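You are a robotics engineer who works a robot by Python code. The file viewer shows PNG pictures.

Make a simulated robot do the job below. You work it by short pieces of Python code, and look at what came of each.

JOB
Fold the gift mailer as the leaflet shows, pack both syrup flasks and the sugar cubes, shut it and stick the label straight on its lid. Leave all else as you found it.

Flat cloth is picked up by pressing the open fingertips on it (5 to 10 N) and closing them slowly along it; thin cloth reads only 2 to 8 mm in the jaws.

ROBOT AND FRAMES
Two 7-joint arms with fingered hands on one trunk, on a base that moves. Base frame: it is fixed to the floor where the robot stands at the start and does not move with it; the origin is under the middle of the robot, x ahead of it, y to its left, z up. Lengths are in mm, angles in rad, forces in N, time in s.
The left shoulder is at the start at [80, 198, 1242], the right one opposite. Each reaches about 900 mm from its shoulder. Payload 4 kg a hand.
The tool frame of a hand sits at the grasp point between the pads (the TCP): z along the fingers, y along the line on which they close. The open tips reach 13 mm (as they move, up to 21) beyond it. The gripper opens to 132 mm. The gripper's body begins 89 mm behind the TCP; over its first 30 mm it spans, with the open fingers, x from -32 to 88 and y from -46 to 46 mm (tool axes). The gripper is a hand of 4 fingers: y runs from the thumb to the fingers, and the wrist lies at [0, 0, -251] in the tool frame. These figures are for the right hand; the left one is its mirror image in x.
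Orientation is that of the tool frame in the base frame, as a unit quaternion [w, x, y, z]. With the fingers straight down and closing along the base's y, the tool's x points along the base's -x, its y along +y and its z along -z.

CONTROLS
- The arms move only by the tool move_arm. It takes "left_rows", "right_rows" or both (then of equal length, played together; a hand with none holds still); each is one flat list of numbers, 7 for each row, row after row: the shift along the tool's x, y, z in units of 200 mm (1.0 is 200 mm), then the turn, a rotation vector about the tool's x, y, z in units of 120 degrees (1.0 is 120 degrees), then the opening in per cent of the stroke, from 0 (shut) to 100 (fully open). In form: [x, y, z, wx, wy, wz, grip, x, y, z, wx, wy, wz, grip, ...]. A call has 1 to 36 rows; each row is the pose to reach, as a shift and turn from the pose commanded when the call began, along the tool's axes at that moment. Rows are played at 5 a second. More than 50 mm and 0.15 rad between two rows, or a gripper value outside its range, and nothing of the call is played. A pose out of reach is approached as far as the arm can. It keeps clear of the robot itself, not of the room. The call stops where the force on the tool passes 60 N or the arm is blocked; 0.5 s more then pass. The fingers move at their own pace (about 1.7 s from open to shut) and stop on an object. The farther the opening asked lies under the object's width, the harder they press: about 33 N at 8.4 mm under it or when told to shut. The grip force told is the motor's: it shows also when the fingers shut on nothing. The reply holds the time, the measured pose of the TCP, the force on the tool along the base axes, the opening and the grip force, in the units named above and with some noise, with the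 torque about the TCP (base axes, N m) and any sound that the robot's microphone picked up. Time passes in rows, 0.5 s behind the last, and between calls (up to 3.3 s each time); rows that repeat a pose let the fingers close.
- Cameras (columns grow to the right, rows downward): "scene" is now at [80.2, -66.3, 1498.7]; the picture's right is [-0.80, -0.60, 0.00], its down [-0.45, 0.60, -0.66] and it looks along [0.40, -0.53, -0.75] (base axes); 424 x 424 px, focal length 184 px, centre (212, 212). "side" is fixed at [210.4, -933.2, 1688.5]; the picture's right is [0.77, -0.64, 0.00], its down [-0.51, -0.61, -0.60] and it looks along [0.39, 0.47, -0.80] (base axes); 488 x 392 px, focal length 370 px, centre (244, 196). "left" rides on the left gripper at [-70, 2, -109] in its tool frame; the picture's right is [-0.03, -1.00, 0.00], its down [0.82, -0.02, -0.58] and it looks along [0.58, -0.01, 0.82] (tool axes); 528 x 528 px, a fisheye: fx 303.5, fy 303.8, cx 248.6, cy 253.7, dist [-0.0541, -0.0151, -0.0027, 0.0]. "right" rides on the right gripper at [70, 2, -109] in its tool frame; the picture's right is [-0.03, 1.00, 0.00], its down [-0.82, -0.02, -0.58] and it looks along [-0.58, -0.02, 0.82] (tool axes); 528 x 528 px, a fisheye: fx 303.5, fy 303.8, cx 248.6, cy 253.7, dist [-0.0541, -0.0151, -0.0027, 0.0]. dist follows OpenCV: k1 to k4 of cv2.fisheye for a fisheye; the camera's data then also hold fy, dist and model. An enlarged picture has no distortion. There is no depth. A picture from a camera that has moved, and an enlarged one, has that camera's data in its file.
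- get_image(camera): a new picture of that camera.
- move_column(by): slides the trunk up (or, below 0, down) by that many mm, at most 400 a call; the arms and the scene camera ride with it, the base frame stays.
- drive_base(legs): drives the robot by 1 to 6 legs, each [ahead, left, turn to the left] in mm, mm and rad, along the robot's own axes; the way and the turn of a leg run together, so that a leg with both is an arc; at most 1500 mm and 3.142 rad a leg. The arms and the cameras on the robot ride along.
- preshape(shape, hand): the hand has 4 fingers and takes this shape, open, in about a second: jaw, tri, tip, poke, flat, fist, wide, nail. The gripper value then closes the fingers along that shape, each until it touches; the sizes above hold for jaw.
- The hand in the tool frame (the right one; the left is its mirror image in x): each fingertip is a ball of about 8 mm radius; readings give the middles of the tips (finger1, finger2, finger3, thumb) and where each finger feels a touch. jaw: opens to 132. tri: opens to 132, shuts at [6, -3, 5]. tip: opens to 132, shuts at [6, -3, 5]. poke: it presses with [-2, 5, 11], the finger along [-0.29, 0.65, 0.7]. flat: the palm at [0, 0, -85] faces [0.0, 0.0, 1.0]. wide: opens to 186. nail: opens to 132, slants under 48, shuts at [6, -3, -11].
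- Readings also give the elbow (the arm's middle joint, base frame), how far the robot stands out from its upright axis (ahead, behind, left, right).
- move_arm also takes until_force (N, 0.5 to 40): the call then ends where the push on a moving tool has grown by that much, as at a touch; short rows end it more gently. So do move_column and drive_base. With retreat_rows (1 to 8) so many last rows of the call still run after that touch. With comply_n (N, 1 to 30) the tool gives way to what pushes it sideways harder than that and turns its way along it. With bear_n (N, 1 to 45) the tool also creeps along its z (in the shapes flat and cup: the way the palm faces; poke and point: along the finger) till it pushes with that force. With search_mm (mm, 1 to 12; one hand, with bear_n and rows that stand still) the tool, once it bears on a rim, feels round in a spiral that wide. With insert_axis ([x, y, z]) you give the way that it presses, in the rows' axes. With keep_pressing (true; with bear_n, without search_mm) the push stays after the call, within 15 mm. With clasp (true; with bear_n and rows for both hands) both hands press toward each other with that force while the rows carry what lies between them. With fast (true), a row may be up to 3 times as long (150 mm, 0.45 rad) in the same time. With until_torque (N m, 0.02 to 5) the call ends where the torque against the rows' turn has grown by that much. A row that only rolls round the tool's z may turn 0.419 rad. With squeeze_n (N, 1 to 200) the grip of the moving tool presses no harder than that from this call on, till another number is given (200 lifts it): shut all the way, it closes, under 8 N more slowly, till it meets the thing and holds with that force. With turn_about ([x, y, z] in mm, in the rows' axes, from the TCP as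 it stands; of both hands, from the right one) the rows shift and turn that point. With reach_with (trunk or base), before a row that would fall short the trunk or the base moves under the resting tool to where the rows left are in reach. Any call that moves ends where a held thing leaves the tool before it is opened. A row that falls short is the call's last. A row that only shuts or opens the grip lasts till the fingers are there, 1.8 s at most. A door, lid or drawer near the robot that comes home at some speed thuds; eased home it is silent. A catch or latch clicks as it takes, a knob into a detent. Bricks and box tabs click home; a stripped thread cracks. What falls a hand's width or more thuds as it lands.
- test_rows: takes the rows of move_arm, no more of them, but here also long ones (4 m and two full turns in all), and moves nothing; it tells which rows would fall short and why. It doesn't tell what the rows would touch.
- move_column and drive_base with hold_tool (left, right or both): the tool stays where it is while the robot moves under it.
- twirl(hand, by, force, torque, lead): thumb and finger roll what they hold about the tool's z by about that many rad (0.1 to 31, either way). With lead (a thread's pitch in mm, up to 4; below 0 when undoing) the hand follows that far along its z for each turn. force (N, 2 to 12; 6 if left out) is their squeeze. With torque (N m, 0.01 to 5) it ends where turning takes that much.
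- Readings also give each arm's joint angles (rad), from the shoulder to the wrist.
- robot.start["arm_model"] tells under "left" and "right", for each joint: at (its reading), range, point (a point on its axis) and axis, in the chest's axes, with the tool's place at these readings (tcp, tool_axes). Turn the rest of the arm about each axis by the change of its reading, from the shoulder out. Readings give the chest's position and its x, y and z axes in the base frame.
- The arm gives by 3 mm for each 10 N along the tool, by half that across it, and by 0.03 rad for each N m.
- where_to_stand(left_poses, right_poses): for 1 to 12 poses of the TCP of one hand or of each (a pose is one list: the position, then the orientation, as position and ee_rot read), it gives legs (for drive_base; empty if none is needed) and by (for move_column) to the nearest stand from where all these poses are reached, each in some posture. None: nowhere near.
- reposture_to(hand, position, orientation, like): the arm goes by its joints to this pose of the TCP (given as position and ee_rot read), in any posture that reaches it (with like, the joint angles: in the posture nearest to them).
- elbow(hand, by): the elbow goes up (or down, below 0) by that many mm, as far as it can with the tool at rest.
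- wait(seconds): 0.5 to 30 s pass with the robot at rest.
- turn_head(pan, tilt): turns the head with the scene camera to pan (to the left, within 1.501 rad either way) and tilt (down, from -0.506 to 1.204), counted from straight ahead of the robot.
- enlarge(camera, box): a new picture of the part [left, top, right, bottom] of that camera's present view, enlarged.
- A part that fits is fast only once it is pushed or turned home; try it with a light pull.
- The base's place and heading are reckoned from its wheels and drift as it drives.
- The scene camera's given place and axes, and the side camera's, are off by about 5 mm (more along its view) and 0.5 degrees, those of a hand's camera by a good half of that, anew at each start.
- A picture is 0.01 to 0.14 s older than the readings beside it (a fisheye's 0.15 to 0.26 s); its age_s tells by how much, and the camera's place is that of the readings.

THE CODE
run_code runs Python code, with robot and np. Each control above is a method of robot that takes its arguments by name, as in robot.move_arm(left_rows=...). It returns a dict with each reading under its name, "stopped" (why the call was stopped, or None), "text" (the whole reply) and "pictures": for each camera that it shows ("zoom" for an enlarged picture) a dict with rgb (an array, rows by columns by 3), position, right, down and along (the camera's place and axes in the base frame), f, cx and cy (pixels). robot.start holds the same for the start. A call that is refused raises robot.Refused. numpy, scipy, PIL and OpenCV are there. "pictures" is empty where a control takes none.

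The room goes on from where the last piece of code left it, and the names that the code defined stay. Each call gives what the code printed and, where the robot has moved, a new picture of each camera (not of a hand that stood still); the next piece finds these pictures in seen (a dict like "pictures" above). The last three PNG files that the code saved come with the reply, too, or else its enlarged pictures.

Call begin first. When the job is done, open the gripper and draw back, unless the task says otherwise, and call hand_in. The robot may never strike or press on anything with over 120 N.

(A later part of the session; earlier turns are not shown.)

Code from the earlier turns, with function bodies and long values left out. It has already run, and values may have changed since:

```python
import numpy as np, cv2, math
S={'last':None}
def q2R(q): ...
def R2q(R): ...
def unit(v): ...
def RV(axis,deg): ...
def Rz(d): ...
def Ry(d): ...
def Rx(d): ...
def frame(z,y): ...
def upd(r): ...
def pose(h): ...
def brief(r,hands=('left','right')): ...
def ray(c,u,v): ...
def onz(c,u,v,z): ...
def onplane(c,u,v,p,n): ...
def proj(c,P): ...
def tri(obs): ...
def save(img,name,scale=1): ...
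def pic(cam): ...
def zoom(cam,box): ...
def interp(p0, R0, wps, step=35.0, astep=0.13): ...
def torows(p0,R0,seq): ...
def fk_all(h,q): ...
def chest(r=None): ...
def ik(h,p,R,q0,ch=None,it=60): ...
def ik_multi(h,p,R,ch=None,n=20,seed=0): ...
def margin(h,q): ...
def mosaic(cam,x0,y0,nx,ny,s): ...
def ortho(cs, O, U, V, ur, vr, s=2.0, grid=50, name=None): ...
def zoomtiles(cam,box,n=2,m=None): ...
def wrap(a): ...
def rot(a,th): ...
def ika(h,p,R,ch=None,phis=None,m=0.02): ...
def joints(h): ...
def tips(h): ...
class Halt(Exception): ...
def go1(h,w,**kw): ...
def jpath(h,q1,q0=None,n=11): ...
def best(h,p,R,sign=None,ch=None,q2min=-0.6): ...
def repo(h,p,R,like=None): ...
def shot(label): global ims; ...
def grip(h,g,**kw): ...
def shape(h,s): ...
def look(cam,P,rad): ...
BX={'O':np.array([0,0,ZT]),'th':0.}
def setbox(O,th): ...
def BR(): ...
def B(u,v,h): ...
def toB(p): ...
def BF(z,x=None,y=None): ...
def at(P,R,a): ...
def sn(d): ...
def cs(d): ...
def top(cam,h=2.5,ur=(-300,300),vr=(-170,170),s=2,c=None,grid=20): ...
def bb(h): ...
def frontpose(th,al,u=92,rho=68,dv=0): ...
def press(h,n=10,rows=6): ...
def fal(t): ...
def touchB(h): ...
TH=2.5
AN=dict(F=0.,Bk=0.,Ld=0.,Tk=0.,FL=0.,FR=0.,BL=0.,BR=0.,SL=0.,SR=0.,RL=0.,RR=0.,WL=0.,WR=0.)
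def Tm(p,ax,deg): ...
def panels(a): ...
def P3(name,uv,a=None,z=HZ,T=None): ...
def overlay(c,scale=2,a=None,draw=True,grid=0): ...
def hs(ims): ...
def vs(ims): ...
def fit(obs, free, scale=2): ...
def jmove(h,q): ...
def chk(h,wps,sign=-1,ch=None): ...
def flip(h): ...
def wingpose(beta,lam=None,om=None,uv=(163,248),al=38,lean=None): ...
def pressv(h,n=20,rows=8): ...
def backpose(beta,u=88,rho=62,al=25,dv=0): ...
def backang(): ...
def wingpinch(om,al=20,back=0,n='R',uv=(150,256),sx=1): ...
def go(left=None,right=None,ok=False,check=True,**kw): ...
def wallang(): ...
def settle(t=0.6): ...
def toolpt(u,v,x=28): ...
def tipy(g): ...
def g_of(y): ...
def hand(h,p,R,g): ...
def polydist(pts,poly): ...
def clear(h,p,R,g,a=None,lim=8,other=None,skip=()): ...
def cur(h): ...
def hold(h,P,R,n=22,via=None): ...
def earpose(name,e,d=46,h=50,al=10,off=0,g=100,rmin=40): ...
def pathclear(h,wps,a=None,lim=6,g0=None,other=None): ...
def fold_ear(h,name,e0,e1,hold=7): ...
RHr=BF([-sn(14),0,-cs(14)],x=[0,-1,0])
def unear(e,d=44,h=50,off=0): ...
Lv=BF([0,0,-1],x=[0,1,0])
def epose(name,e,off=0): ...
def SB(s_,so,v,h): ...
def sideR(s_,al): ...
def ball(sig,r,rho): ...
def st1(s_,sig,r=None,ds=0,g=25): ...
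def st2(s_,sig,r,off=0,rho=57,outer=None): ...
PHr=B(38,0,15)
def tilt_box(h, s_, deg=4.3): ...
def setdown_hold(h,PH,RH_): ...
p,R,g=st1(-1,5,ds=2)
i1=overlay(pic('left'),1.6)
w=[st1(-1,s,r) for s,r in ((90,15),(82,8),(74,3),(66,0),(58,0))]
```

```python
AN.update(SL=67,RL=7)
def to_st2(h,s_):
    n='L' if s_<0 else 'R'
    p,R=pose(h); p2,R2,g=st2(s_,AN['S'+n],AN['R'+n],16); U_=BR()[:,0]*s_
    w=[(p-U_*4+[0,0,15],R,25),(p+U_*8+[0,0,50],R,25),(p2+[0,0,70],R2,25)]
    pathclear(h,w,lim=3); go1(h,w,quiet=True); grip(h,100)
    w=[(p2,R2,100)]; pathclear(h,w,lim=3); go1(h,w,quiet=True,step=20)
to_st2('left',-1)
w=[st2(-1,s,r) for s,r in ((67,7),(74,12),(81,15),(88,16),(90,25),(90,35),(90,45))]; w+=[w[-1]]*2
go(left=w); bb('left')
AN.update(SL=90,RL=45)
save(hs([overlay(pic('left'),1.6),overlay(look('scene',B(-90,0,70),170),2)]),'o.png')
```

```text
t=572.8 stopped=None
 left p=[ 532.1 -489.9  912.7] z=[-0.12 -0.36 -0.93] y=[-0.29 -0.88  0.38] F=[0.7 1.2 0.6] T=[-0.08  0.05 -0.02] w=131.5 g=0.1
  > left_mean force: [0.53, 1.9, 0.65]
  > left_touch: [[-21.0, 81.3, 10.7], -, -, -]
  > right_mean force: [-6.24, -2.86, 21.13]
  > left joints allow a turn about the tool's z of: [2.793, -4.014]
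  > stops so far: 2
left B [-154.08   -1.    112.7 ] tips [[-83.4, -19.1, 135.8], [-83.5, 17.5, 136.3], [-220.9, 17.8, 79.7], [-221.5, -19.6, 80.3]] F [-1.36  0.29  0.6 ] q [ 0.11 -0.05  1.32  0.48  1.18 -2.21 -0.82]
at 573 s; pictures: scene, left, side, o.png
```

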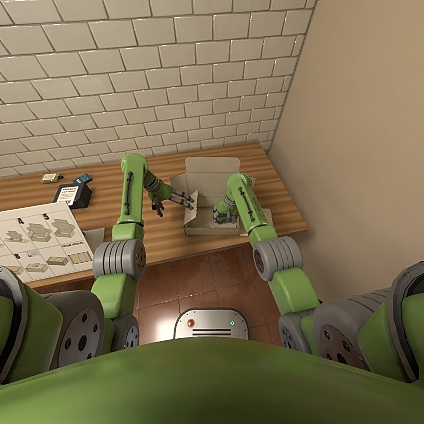

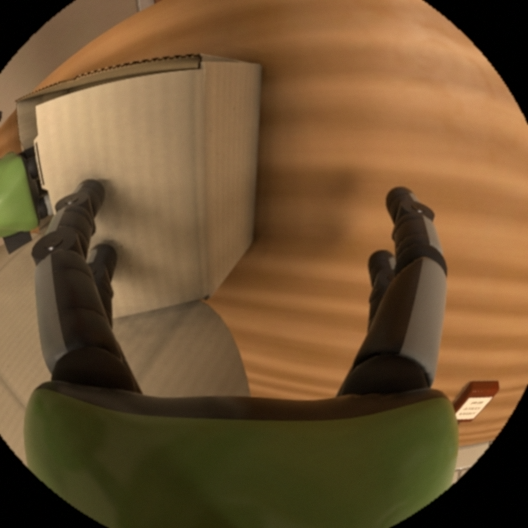

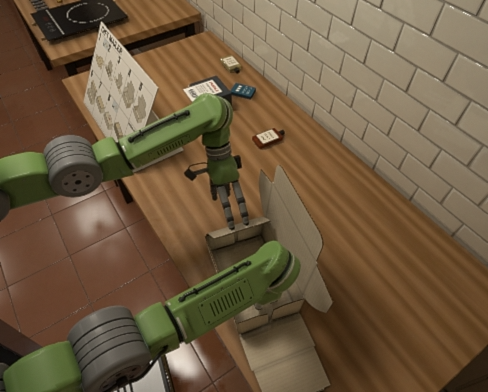

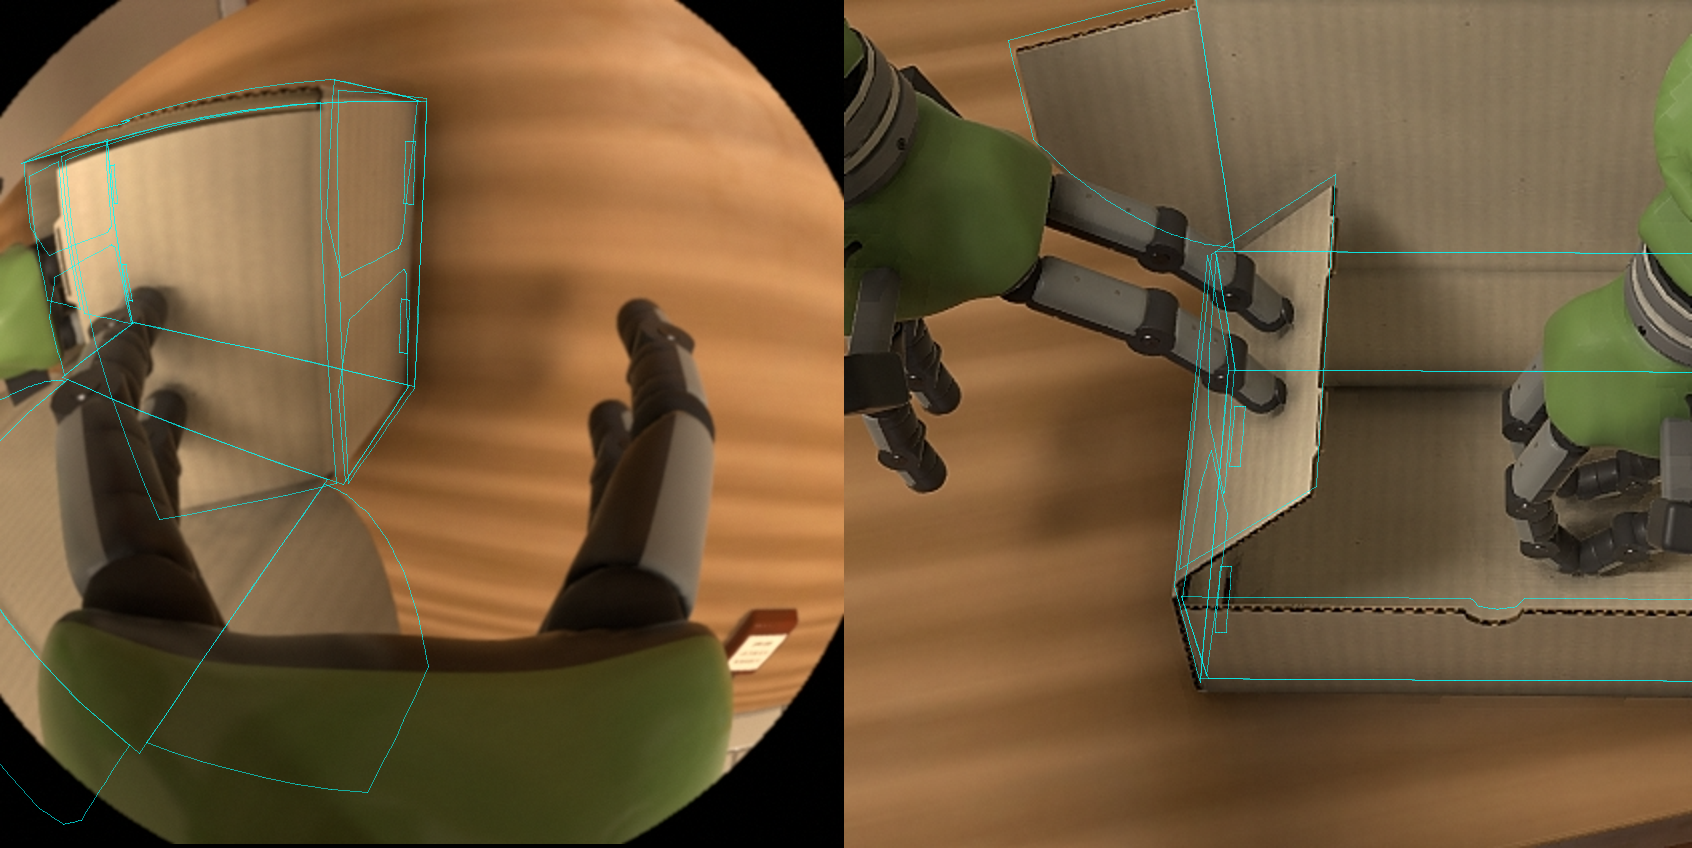

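```python
c=pic('left'); print(proj(c,tips('left')),'seen (91,193),(104,257),(382,264),(398,201)')
w=[st2(-1,90,r) for r in np.arange(49,106,4)]; w+=[w[-1]]*3
print([round(x[2]) for x in w])
go(left=w); bb('left')
AN.update(SL=90,RL=105)
save(hs([overlay(pic('left'),1.6),overlay(look('scene',B(-90,0,70),140),2)]),'o.png')
```

```text
[[ 88.96 196.61]
 [104.46 260.96]
 [388.57 265.97]
 [409.12 203.09]] seen (91,193),(104,257),(382,264),(398,201)
[95, 90, 85, 80, 74, 68, 64, 61, 58, 54, 50, 49, 47, 46, 46, 46, 46, 46]
t=576.8 stopped=None
 left p=[ 515.6 -544.3  875.3] z=[-0.09 -0.26 -0.96] y=[-0.3  -0.91  0.27] F=[ 0.4 -0.4  2. ] T=[-0.04  0.    0.  ] w=60.6 g=0.1
  > left_mean force: [0.11, 0.03, 1.59]
  > left_touch: [[-16.8, 37.6, 14.4], [20.3, 39.6, 14.5], -, -]
  > right_mean force: [-5.21, -2.04, 20.66]
  > left joints allow a turn about the tool's z of: [2.443, -3.84]
  > stops so far: 2
left B [-97.26   0.49  75.3 ] tips [[-58.5, -18.6, 81.0], [-58.4, 17.9, 81.0], [-132.1, 18.8, 59.6], [-131.9, -18.6, 59.9]] F [0.25 0.51 2.  ] q [-0.07 -0.04  1.22  0.52  0.98 -2.06 -0.78]
at 577 s; pictures: scene, left, side, o.png
```

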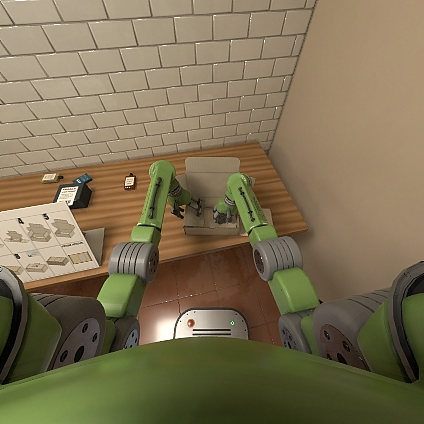

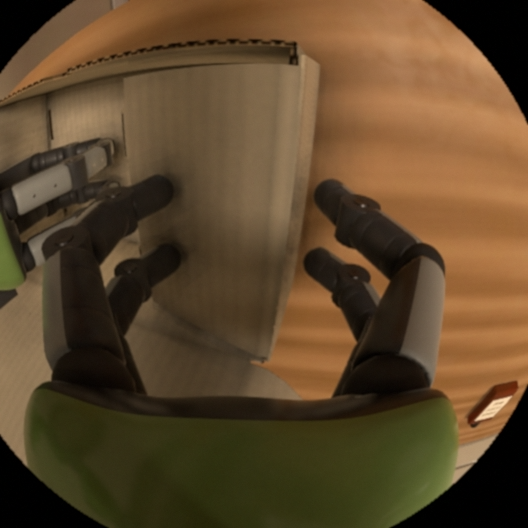

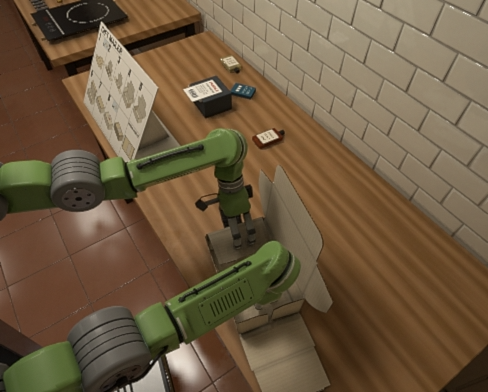

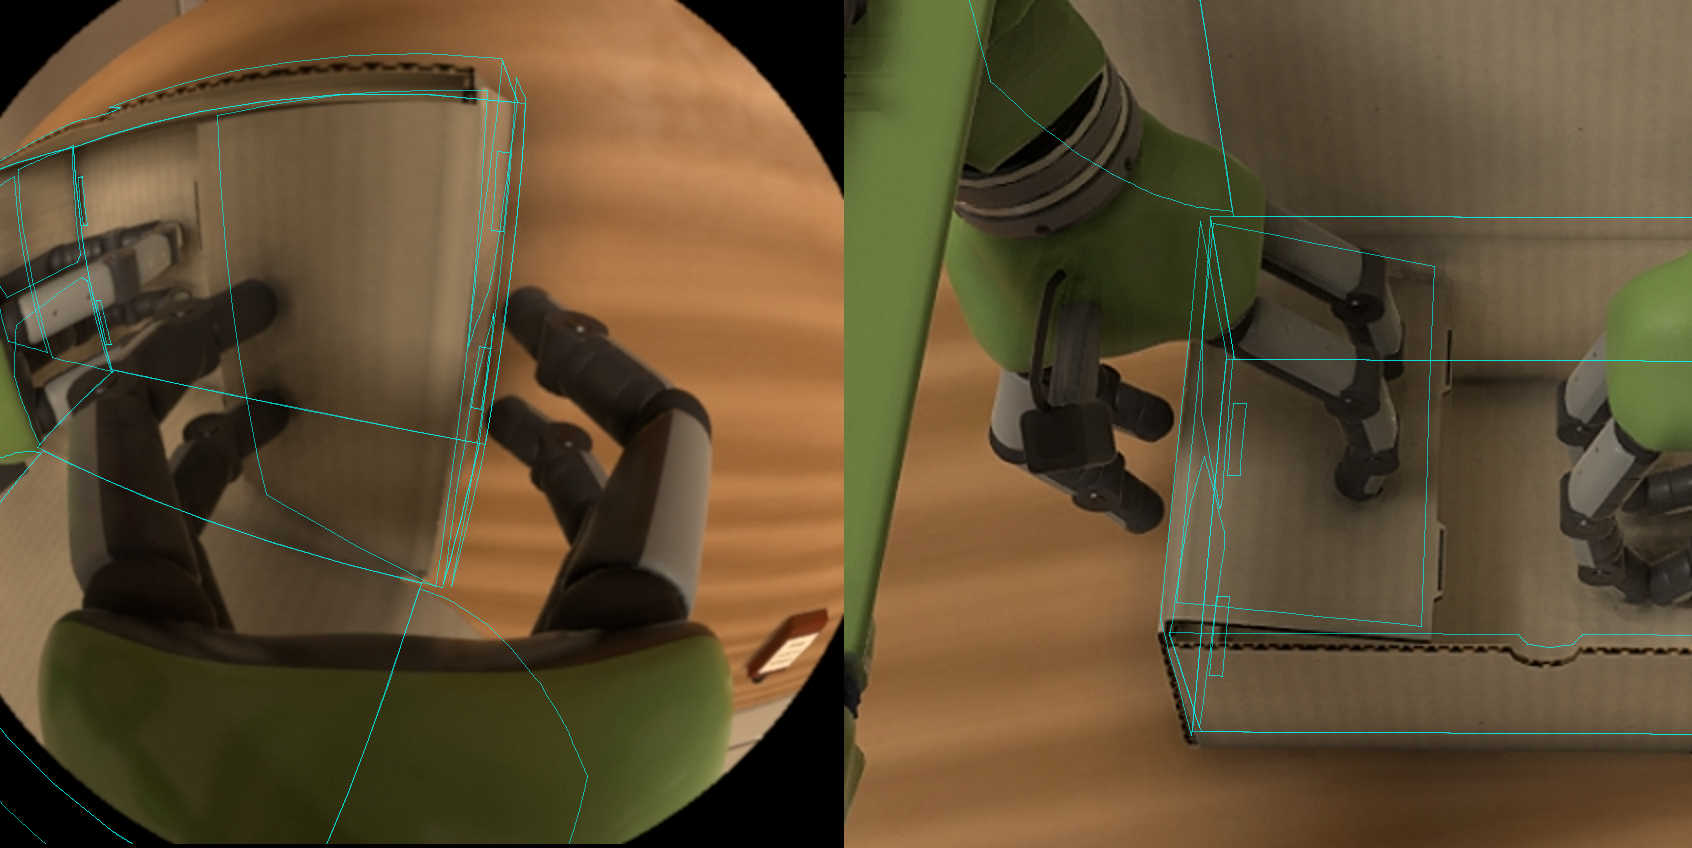

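```python
setbox(B(2.5,0,0),BX['th'])
w=[st2(-1,90,r) for r in np.arange(110,151,5)]; w+=[w[-1]]*3
print([round(x[2]) for x in w])
go(left=w); bb('left')
AN.update(SL=90,RL=150)
save(hs([overlay(pic('left'),1.6),overlay(pic('right'),1.6)]),'o.png')
```

```text
[45, 43, 42, 40, 38, 36, 34, 31, 28, 28, 28, 28]
t=579.7 stopped=None
 left p=[ 517.3 -537.4  844.5] z=[-0.01 -0.05 -1.  ] y=[-0.31 -0.95  0.05] F=[0.9 1.2 2.9] T=[-0.02  0.02  0.01] w=34.0 g=1.6
  > left_mean force: [2.26, 2.57, 2.81]
  > left_touch: [[-18.3, 14.1, 7.4], [19.5, 15.5, 6.7], [18.1, -15.4, 5.4], [-18.6, -16.1, 5.1]]
  > right_mean force: [-5.97, -0.74, 22.78]
  > left joints allow a turn about the tool's z of: [2.443, -3.84]
  > stops so far: 2
left B [-106.84   -0.07   44.5 ] tips [[-86.2, -17.5, 41.3], [-85.4, 18.3, 41.9], [-129.2, 17.9, 38.6], [-129.2, -19.2, 39.6]] F [-1.42  0.48  2.9 ] q [-0.18  0.    1.13  0.52  0.72 -2.02 -0.72]
at 580 s; pictures: scene, left, side, o.png
```

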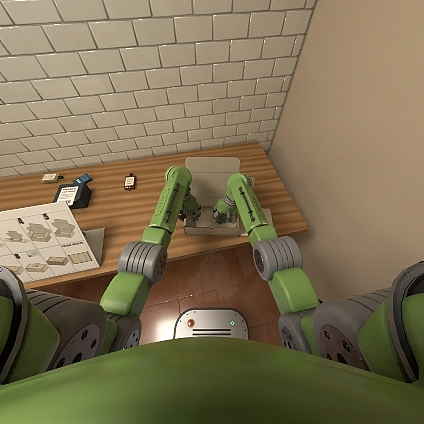

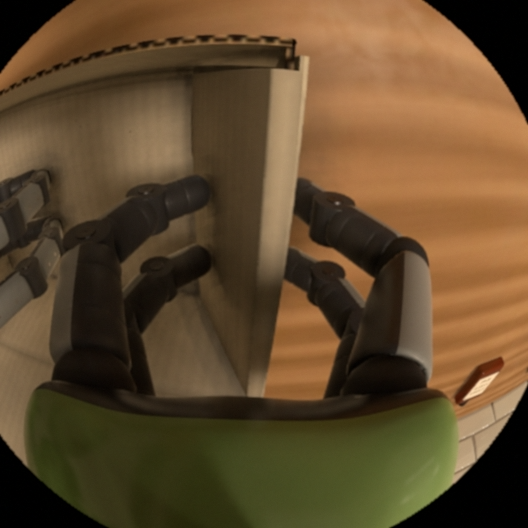

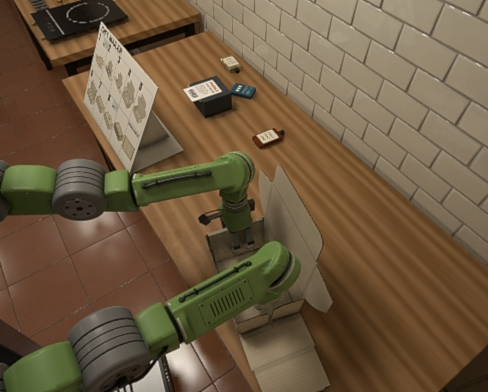

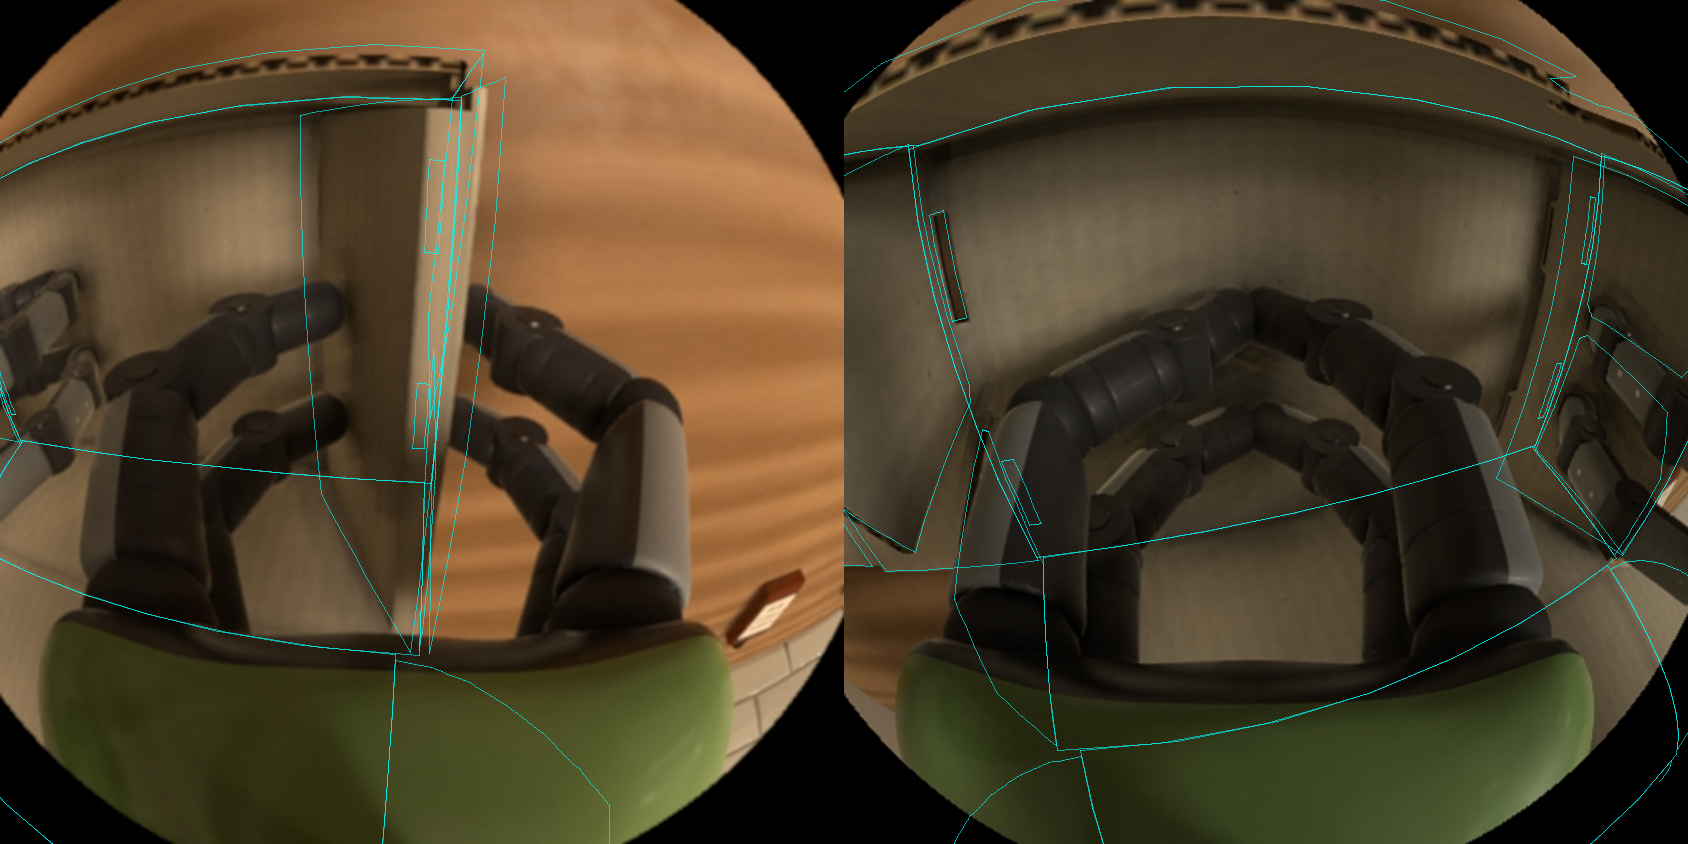

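```python
def clampw(s_,half,h):
    R=sideR(s_,0); return at(SB(s_,10-half,0,h),R,[0,0,5]),R,g_of(half)
w=[clampw(-1,hf,h) for hf,h in ((21,38),(19,36),(17,35),(15,34),(13,33),(12.5,33))]; w=[x for x in w for k in range(2)]; w+=[w[-1]]*2
print([round(x[2]) for x in w])
r=go(left=w,squeeze_n=20); bb('left'); print(r['text'][-300:])
AN.update(SL=90,RL=180)
save(hs([overlay(pic('left'),1.6,draw=False),overlay(zoom('right',[380,80,528,360]),1.6,draw=False)]),'o.png')
```

```text
[20, 20, 17, 17, 14, 14, 11, 11, 8, 8, 7, 7, 7, 7]
t=583.0 stopped=None
 left p=[ 518.6 -528.8  839.3] z=[-0. -0. -1.] y=[-0.32 -0.95  0.  ] F=[-2.6 -0.1  7. ] T=[-0.04 -0.01  0.04] w=19.5 g=19.9
  > left_mean force: [-3.07, -0.24, 6.1]
  > left_touch: [[-18.1, 3.7, 1.2], [18.0, 3.7, 0.5], [18.1, -6.0, 1.6], [-18.9, -6.4, 2.5]]
  > right_mean force: [-3.66, -0.81, 21.07]
  > left joints allow a turn about the tool's z of: [2.443, -3.84]
  > heard: click, click, click, click
  > stops so far: 2
left B [-115.41   -1.55   39.3 ] tips [[-108.0, -19.4, 38.2], [-106.6, 16.4, 38.6], [-125.8, 17.4, 37.5], [-126.5, -20.1, 37.4]] F [ 0.91 -2.44  7.  ] q [-0.18  0.01  1.11  0.52  0.67 -2.01 -0.73]
.0]
robot x, y, heading: [-31.9, -459.1, -0.315]
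stands out: [607.0, 275.0, 276.0, 278.0]
chest position: [-35.5, -465.4, 1312.7]
chest axes: [[0.9503, -0.3112, 0.0014], [0.3112, 0.9503, 0.0003], [-0.0014, 0.0001, 1.0]]
head pan, tilt: [0.002, 0.998]
heard: click, click, click, click
stops so far: 2
at 583 s; pictures: scene, left, side, o.png
```

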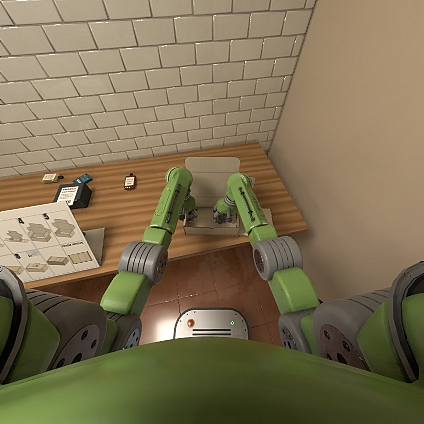

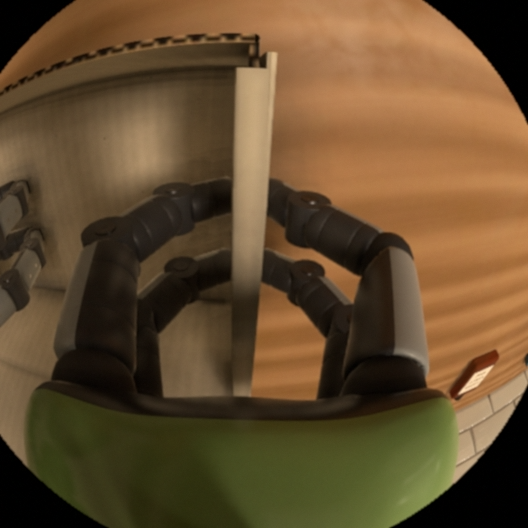

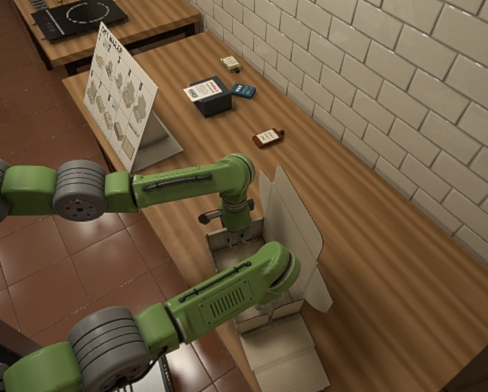

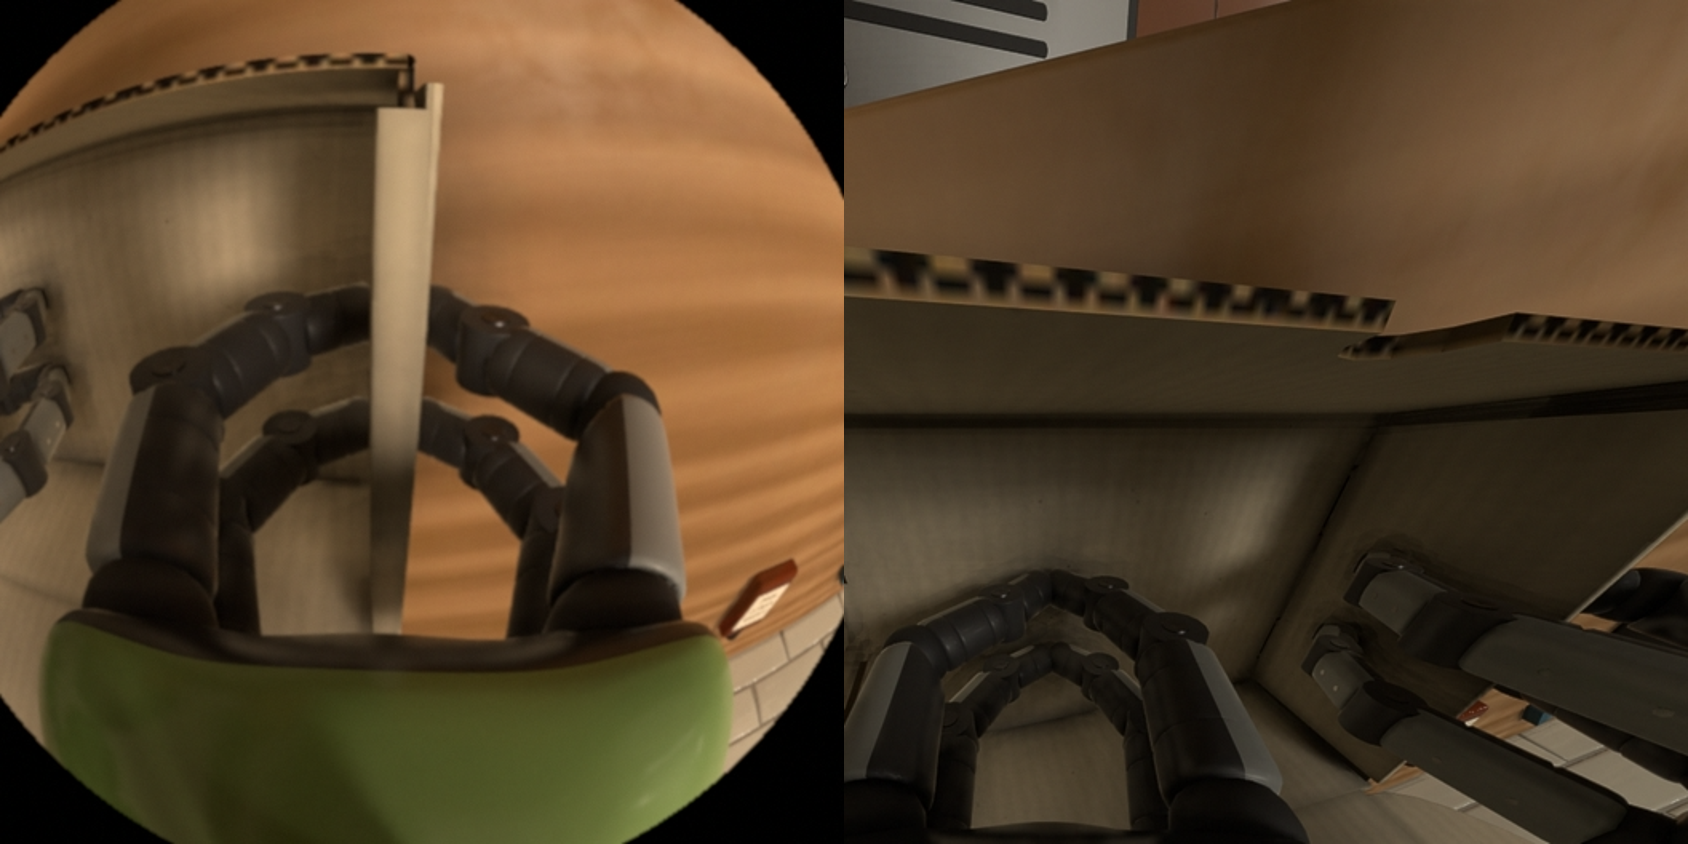

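```python
r=upd(robot.wait(seconds=5)); r=grip('left',30); r=settle(2); brief(r,('left',))
p,R=pose('left')
go(left=[(p+[0,0,70],R,30),(B(-70,0,135),R,50)],quiet=True); settle()
save(hs([overlay(pic('left'),1.6),overlay(zoom('right',[400,100,528,340]),1.6,draw=False)]),'o.png')
```

```text
t=592.3 stopped=None
 left p=[ 518.7 -528.7  839.6] z=[ 0. -0. -1.] y=[-0.32 -0.95  0.  ] F=[-0.5  0.1  0.3] T=[-0.01 -0.01 -0.02] w=39.4 g=0.0
  > left_mean force: [-0.02, 0.09, 0.01]
  > right_mean force: [-5.94, -0.46, 22.52]
  > stops so far: 2
at 594 s; pictures: scene, left, side, o.png
```

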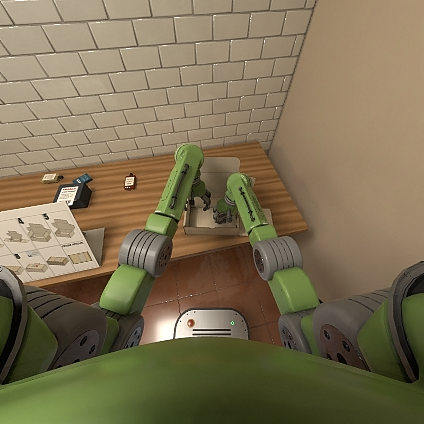

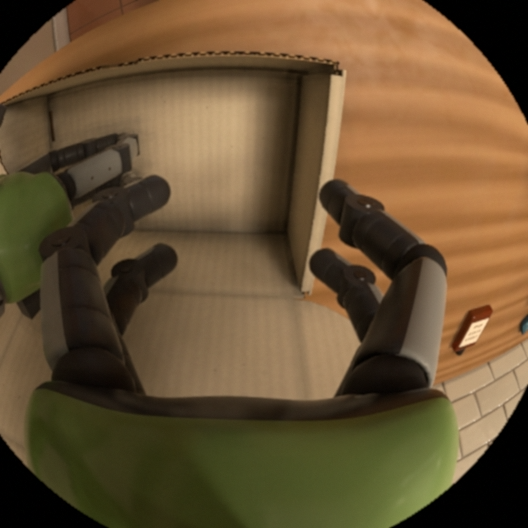

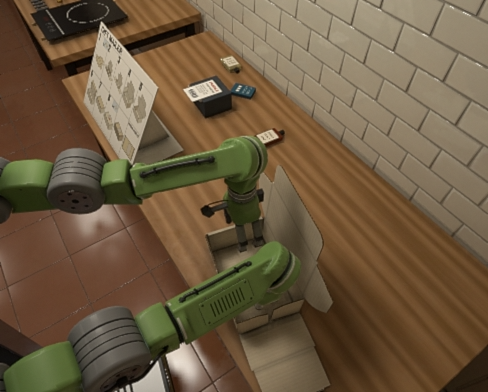

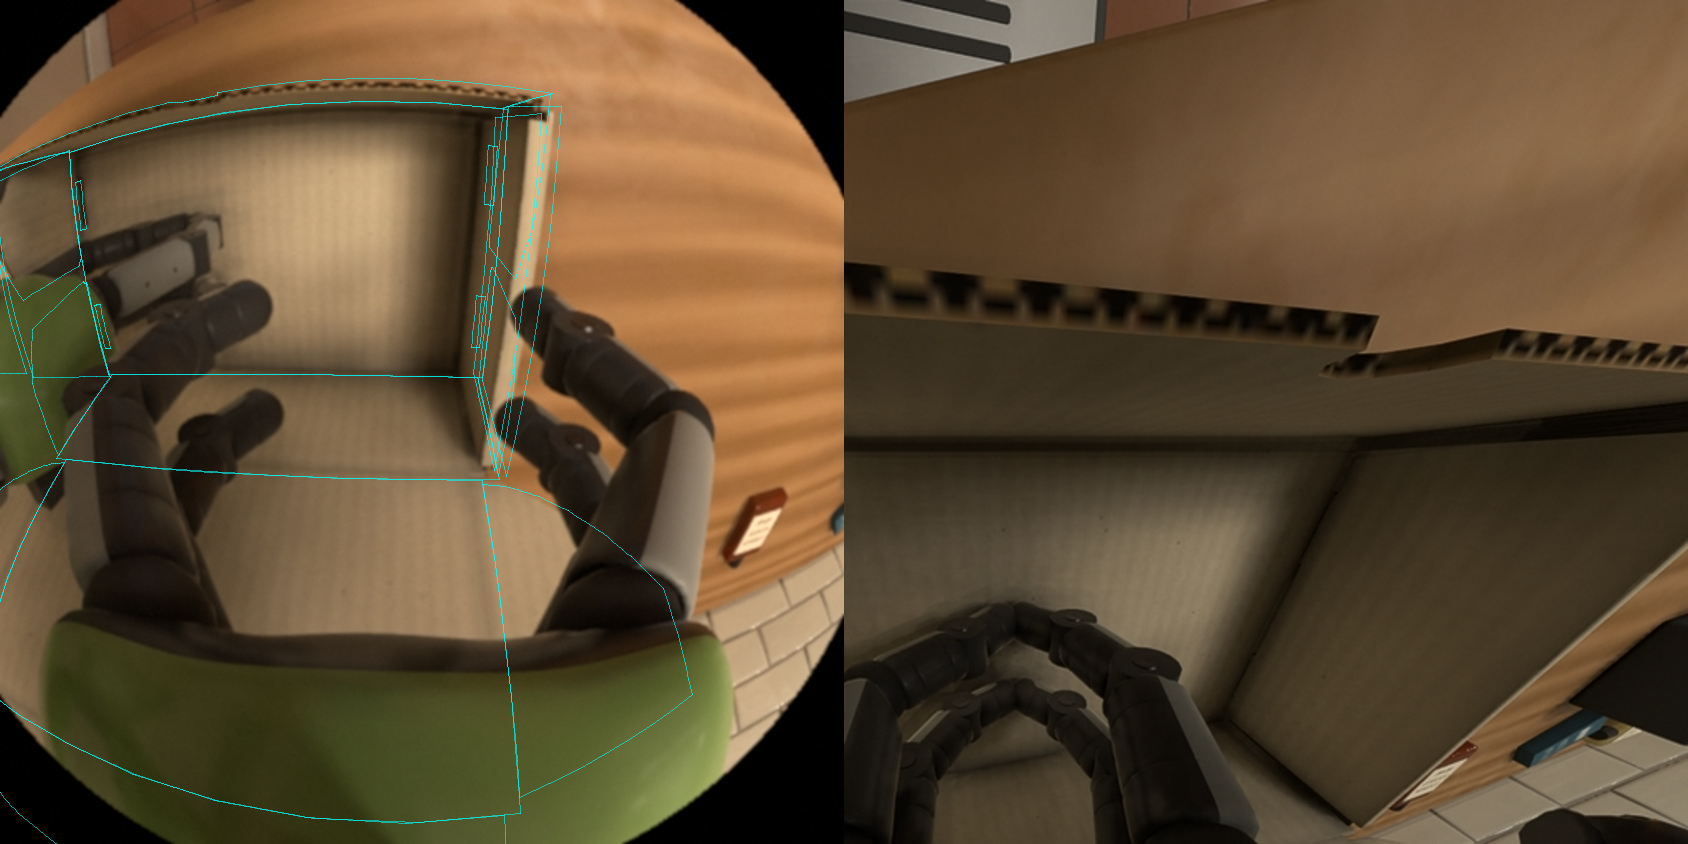

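```python
p,R=pose('right')
go(left=[(B(-110,-10,140),Lv,35)],quiet=True)
go(right=[(p+[0,0,30],R,0),(B(70,0,130),R,0),(B(200,0,140),sideR(1,15),25)],quiet=True)
p,R,g=st1(1,0,ds=42); print(p-251*R[:,2],best('right',p,R,-1))
go(right=[(p+[0,0,50],R,g)],quiet=True)
def tilt_box(h,s_,deg=4.3):
    Rp=BF([0,0,-1],x=[1,0,0]); vv=-76.5-55*cs(AN['F'])
    go1(h,[(B(s_*5,-70,130),Rp,35),(B(s_*5,vv,105),Rp,35),(B(s_*5,vv,58),Rp,35)],quiet=True)
    r=grip(h,0,squeeze_n=20); r=settle(); brief(r,(h,))
    p,R=pose(h); piv=B(-s_*121,-76,0); ax=BR()[:,1]; S['pinch0']=(p,R)
    go1(h,[(piv+RV(ax,-s_*a)@(p-piv)+[0,0,0.5],RV(ax,-s_*a)@R,0) for a in np.linspace(0,deg,5)[1:]]); bb(h)
AN['F']=87
tilt_box('left',1)
go(right=[(p+[0,0,2],R,g)],step=10); bb('right'); settle()
save(zoom('right',[60,60,440,440])['rgb'],'o.png',1.5)
```

```text
[  347.5  -1048.71  1036.88] [ 0.48  0.39  0.53  0.62  1.35 -2.26 -1.18]
t=606.5 stopped=None
 left p=[ 408.7 -616.8  859.3] z=[-0.  0. -1.] y=[-0.95  0.32  0.  ] F=[0.4 0.  0.3] T=[ 0.08 -0.05 -0.02] w=1.5 g=19.2
  > left_mean force: [-0.05, 0.22, -0.01]
  > left_touch: [[-18.0, 2.3, 4.1], [18.0, 2.5, 3.7], [18.2, -0.8, 3.9], [-17.8, -1.1, 3.3]]
  > right_mean force: [0.28, -0.06, -0.15]
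  > stops so far: 2
t=607.8 stopped=None
 left p=[ 407.9 -614.5  868.3] z=[-0.03 -0.07 -1.  ] y=[-0.95  0.32  0.  ] F=[0.  0.1 0. ] T=[ 0.1  -0.06 -0.04] w=1.5 g=20.8
  > left_touch: [[-18.1, 1.6, 3.3], [18.0, 2.4, 4.5], [17.9, -1.0, 3.2], [-18.0, -0.8, 4.0]]
  > left joints allow a turn about the tool's z of: [1.222, -5.061]
  > stops so far: 2
left B [  0.82 -79.58  68.3 ] tips [[-17.4, -86.7, 63.4], [19.9, -86.5, 65.0], [19.1, -73.7, 65.6], [-16.7, -73.0, 62.6]] F [-0.09 -0.03  0.  ] q [-0.44 -0.22  1.18  0.86  0.86 -2.23 -1.9 ]
t=610.0 stopped=None
 right p=[ 391.6 -914.7  830.7] z=[ 0.18  0.53 -0.83] y=[0.26 0.79 0.56] F=[-1.1 -0.3  0. ] T=[ 0.03  0.01 -0.03] w=31.9 g=0.0
  > left_touch: [[-18.6, 2.6, 4.6], [17.7, 1.7, 3.7], [18.3, -0.7, 4.5], [-18.5, -1.2, 3.9]]
  > right joints allow a turn about the tool's z of: [4.363, -1.92]
  > stops so far: 2
right B [290.85  -0.4   30.7 ] tips [[267.2, -19.1, 38.3], [267.9, 17.2, 39.6], [307.6, 17.7, 13.0], [307.4, -19.7, 12.9]] F [ 0.63 -0.95  0.  ] q [ 0.47  0.33  0.9   0.16  1.22 -2.05 -1.37]
at 611 s; pictures: scene, right, left, side, o.png
```

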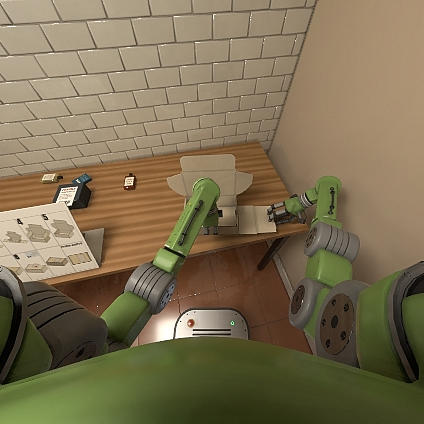

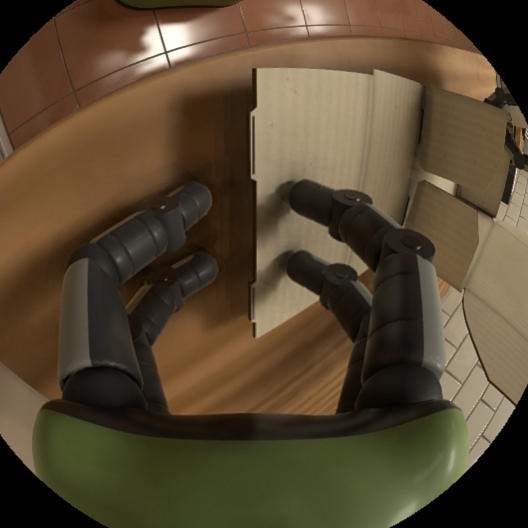

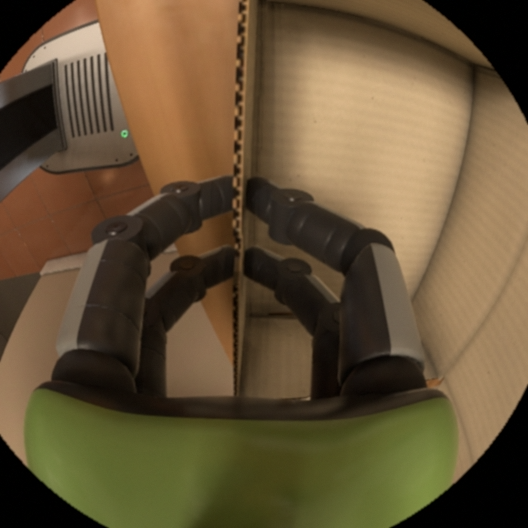

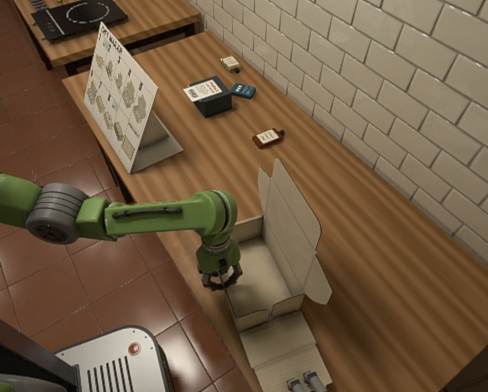

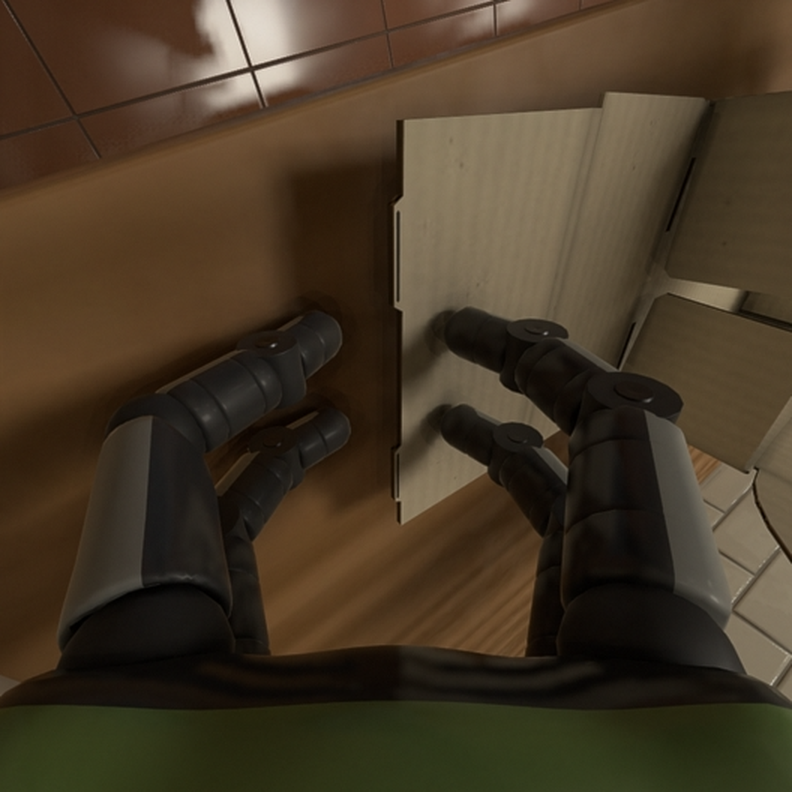

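```python
RHl=BF([sn(12),0,-cs(12)],x=[0,1,0]); PHl=B(-35,0,15)
print(clear('left',PHl,RHl,0,lim=15))
p,R,g=st1(1,5,ds=2)
go(right=[(p,R,g)],step=8); bb('right')
setdown_hold('left',PHl,RHl); settle()
AN.update(SR=6,RR=5)
save(hs([overlay(pic('right'),1.6),overlay(look('side',B(60,0,40),190),2)]),'o.png')
```

```text
base:tip- -2(in) table:tip- 1
t=611.9 stopped=None
 right p=[ 403.2 -877.6  828. ] z=[ 0.17  0.53 -0.83] y=[0.26 0.79 0.56] F=[-0.2 -0.6  0.2] T=[ 0.02  0.02 -0.01] w=32.3 g=0.0
  > left_touch: [[-18.0, 1.9, 4.3], [17.8, 1.8, 3.5], [17.8, -0.4, 4.4], [-18.0, -0.8, 3.8]]
  > right joints allow a turn about the tool's z of: [4.363, -1.92]
  > stops so far: 2
right B [251.98  -1.09  28.  ] tips [[228.4, -19.8, 35.6], [229.0, 16.5, 36.8], [268.8, 17.0, 10.3], [268.5, -20.4, 10.2]] F [ 0.63 -0.    0.2 ] q [ 0.4   0.23  0.99  0.19  1.22 -2.02 -1.32]
left B [-35.47   1.1   15.3 ] tips [[-26.6, -17.1, 11.8], [-27.3, 18.9, 12.0], [-37.2, 19.1, 10.7], [-35.6, -17.8, 11.4]] F [-3.74 -5.25 20.9 ] q [-0.24  0.05  1.07  0.42  0.77 -1.8  -0.79]
at 624 s; pictures: scene, right, left, side, o.png
```

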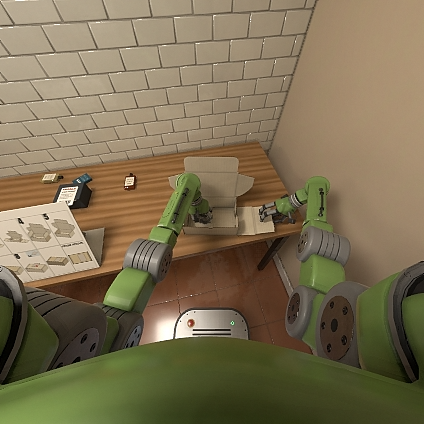

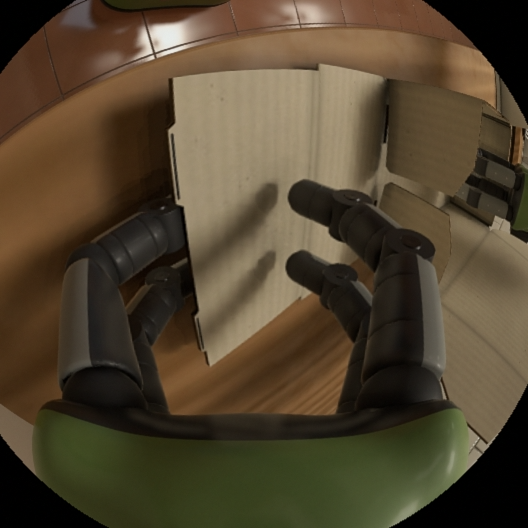

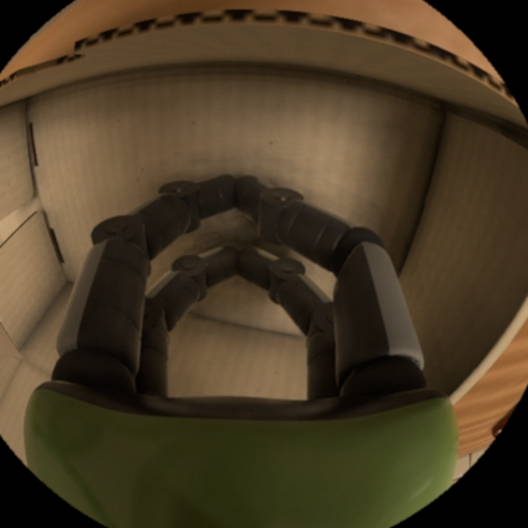

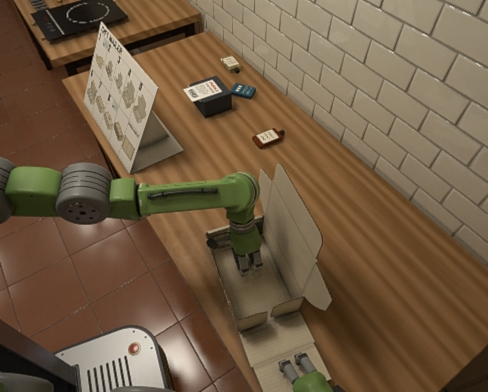

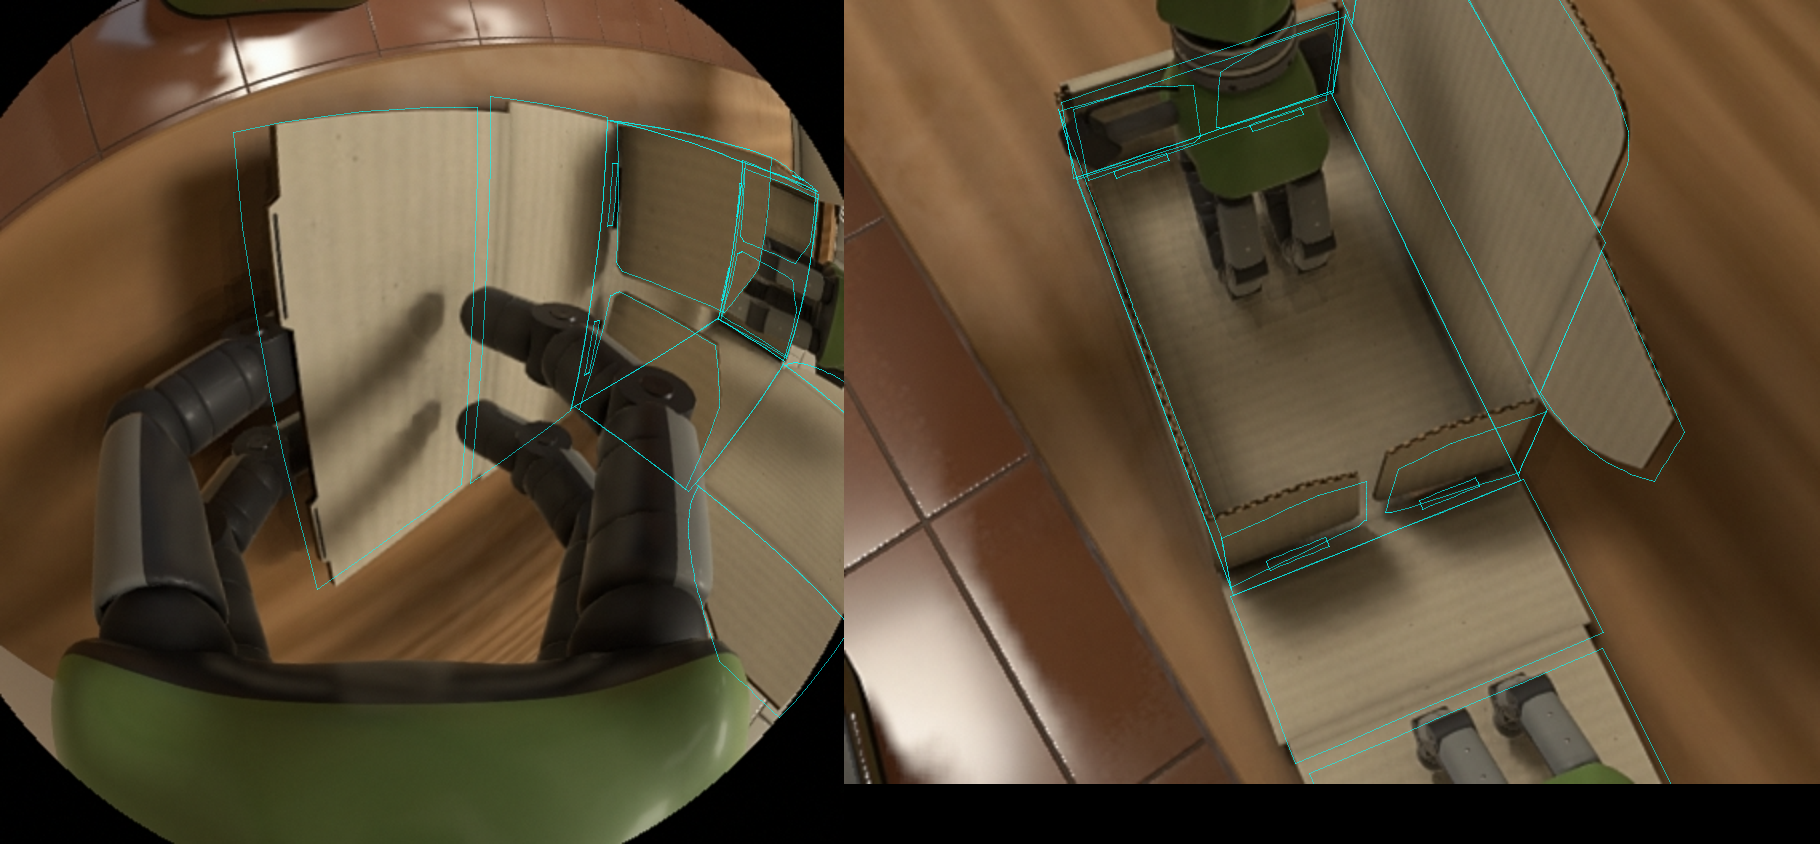

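```python
cR=pic('right')
fit([(cR,276,122,'RR',(286.5,-71),TH),(cR,333,585,'RR',(286.5,71),TH),(cR,510,100,'SR',(202.5,-78),TH),(cR,618,124,'SR',(121,-78),TH),(cR,617,264,'FR',(190,-84)),(cR,621,292,'BR',(190,84))],['u','v','SR','RR'],1.6)
save(hs([overlay(cR,1.6),overlay(look('side',B(60,0,40),190),2)]),'o.png')
```

```text
fit {'u': -4.8, 'v': 0.2, 'SR': 1.2, 'RR': -1.1} res [2.6 1.6 0.5 2.6 5.9 1.9] O [ 485.35 -634.32  800.  ] th -18.38 {'F': 87.0, 'Bk': 87.0, 'FL': 93.0, 'FR': 93.0, 'BL': 91.0, 'BR': 93.0, 'SL': 90.0, 'SR': 7.2, 'RL': 180.0, 'RR': 3.9, 'WR': -3.0}
at 624 s; pictures: o.png
```

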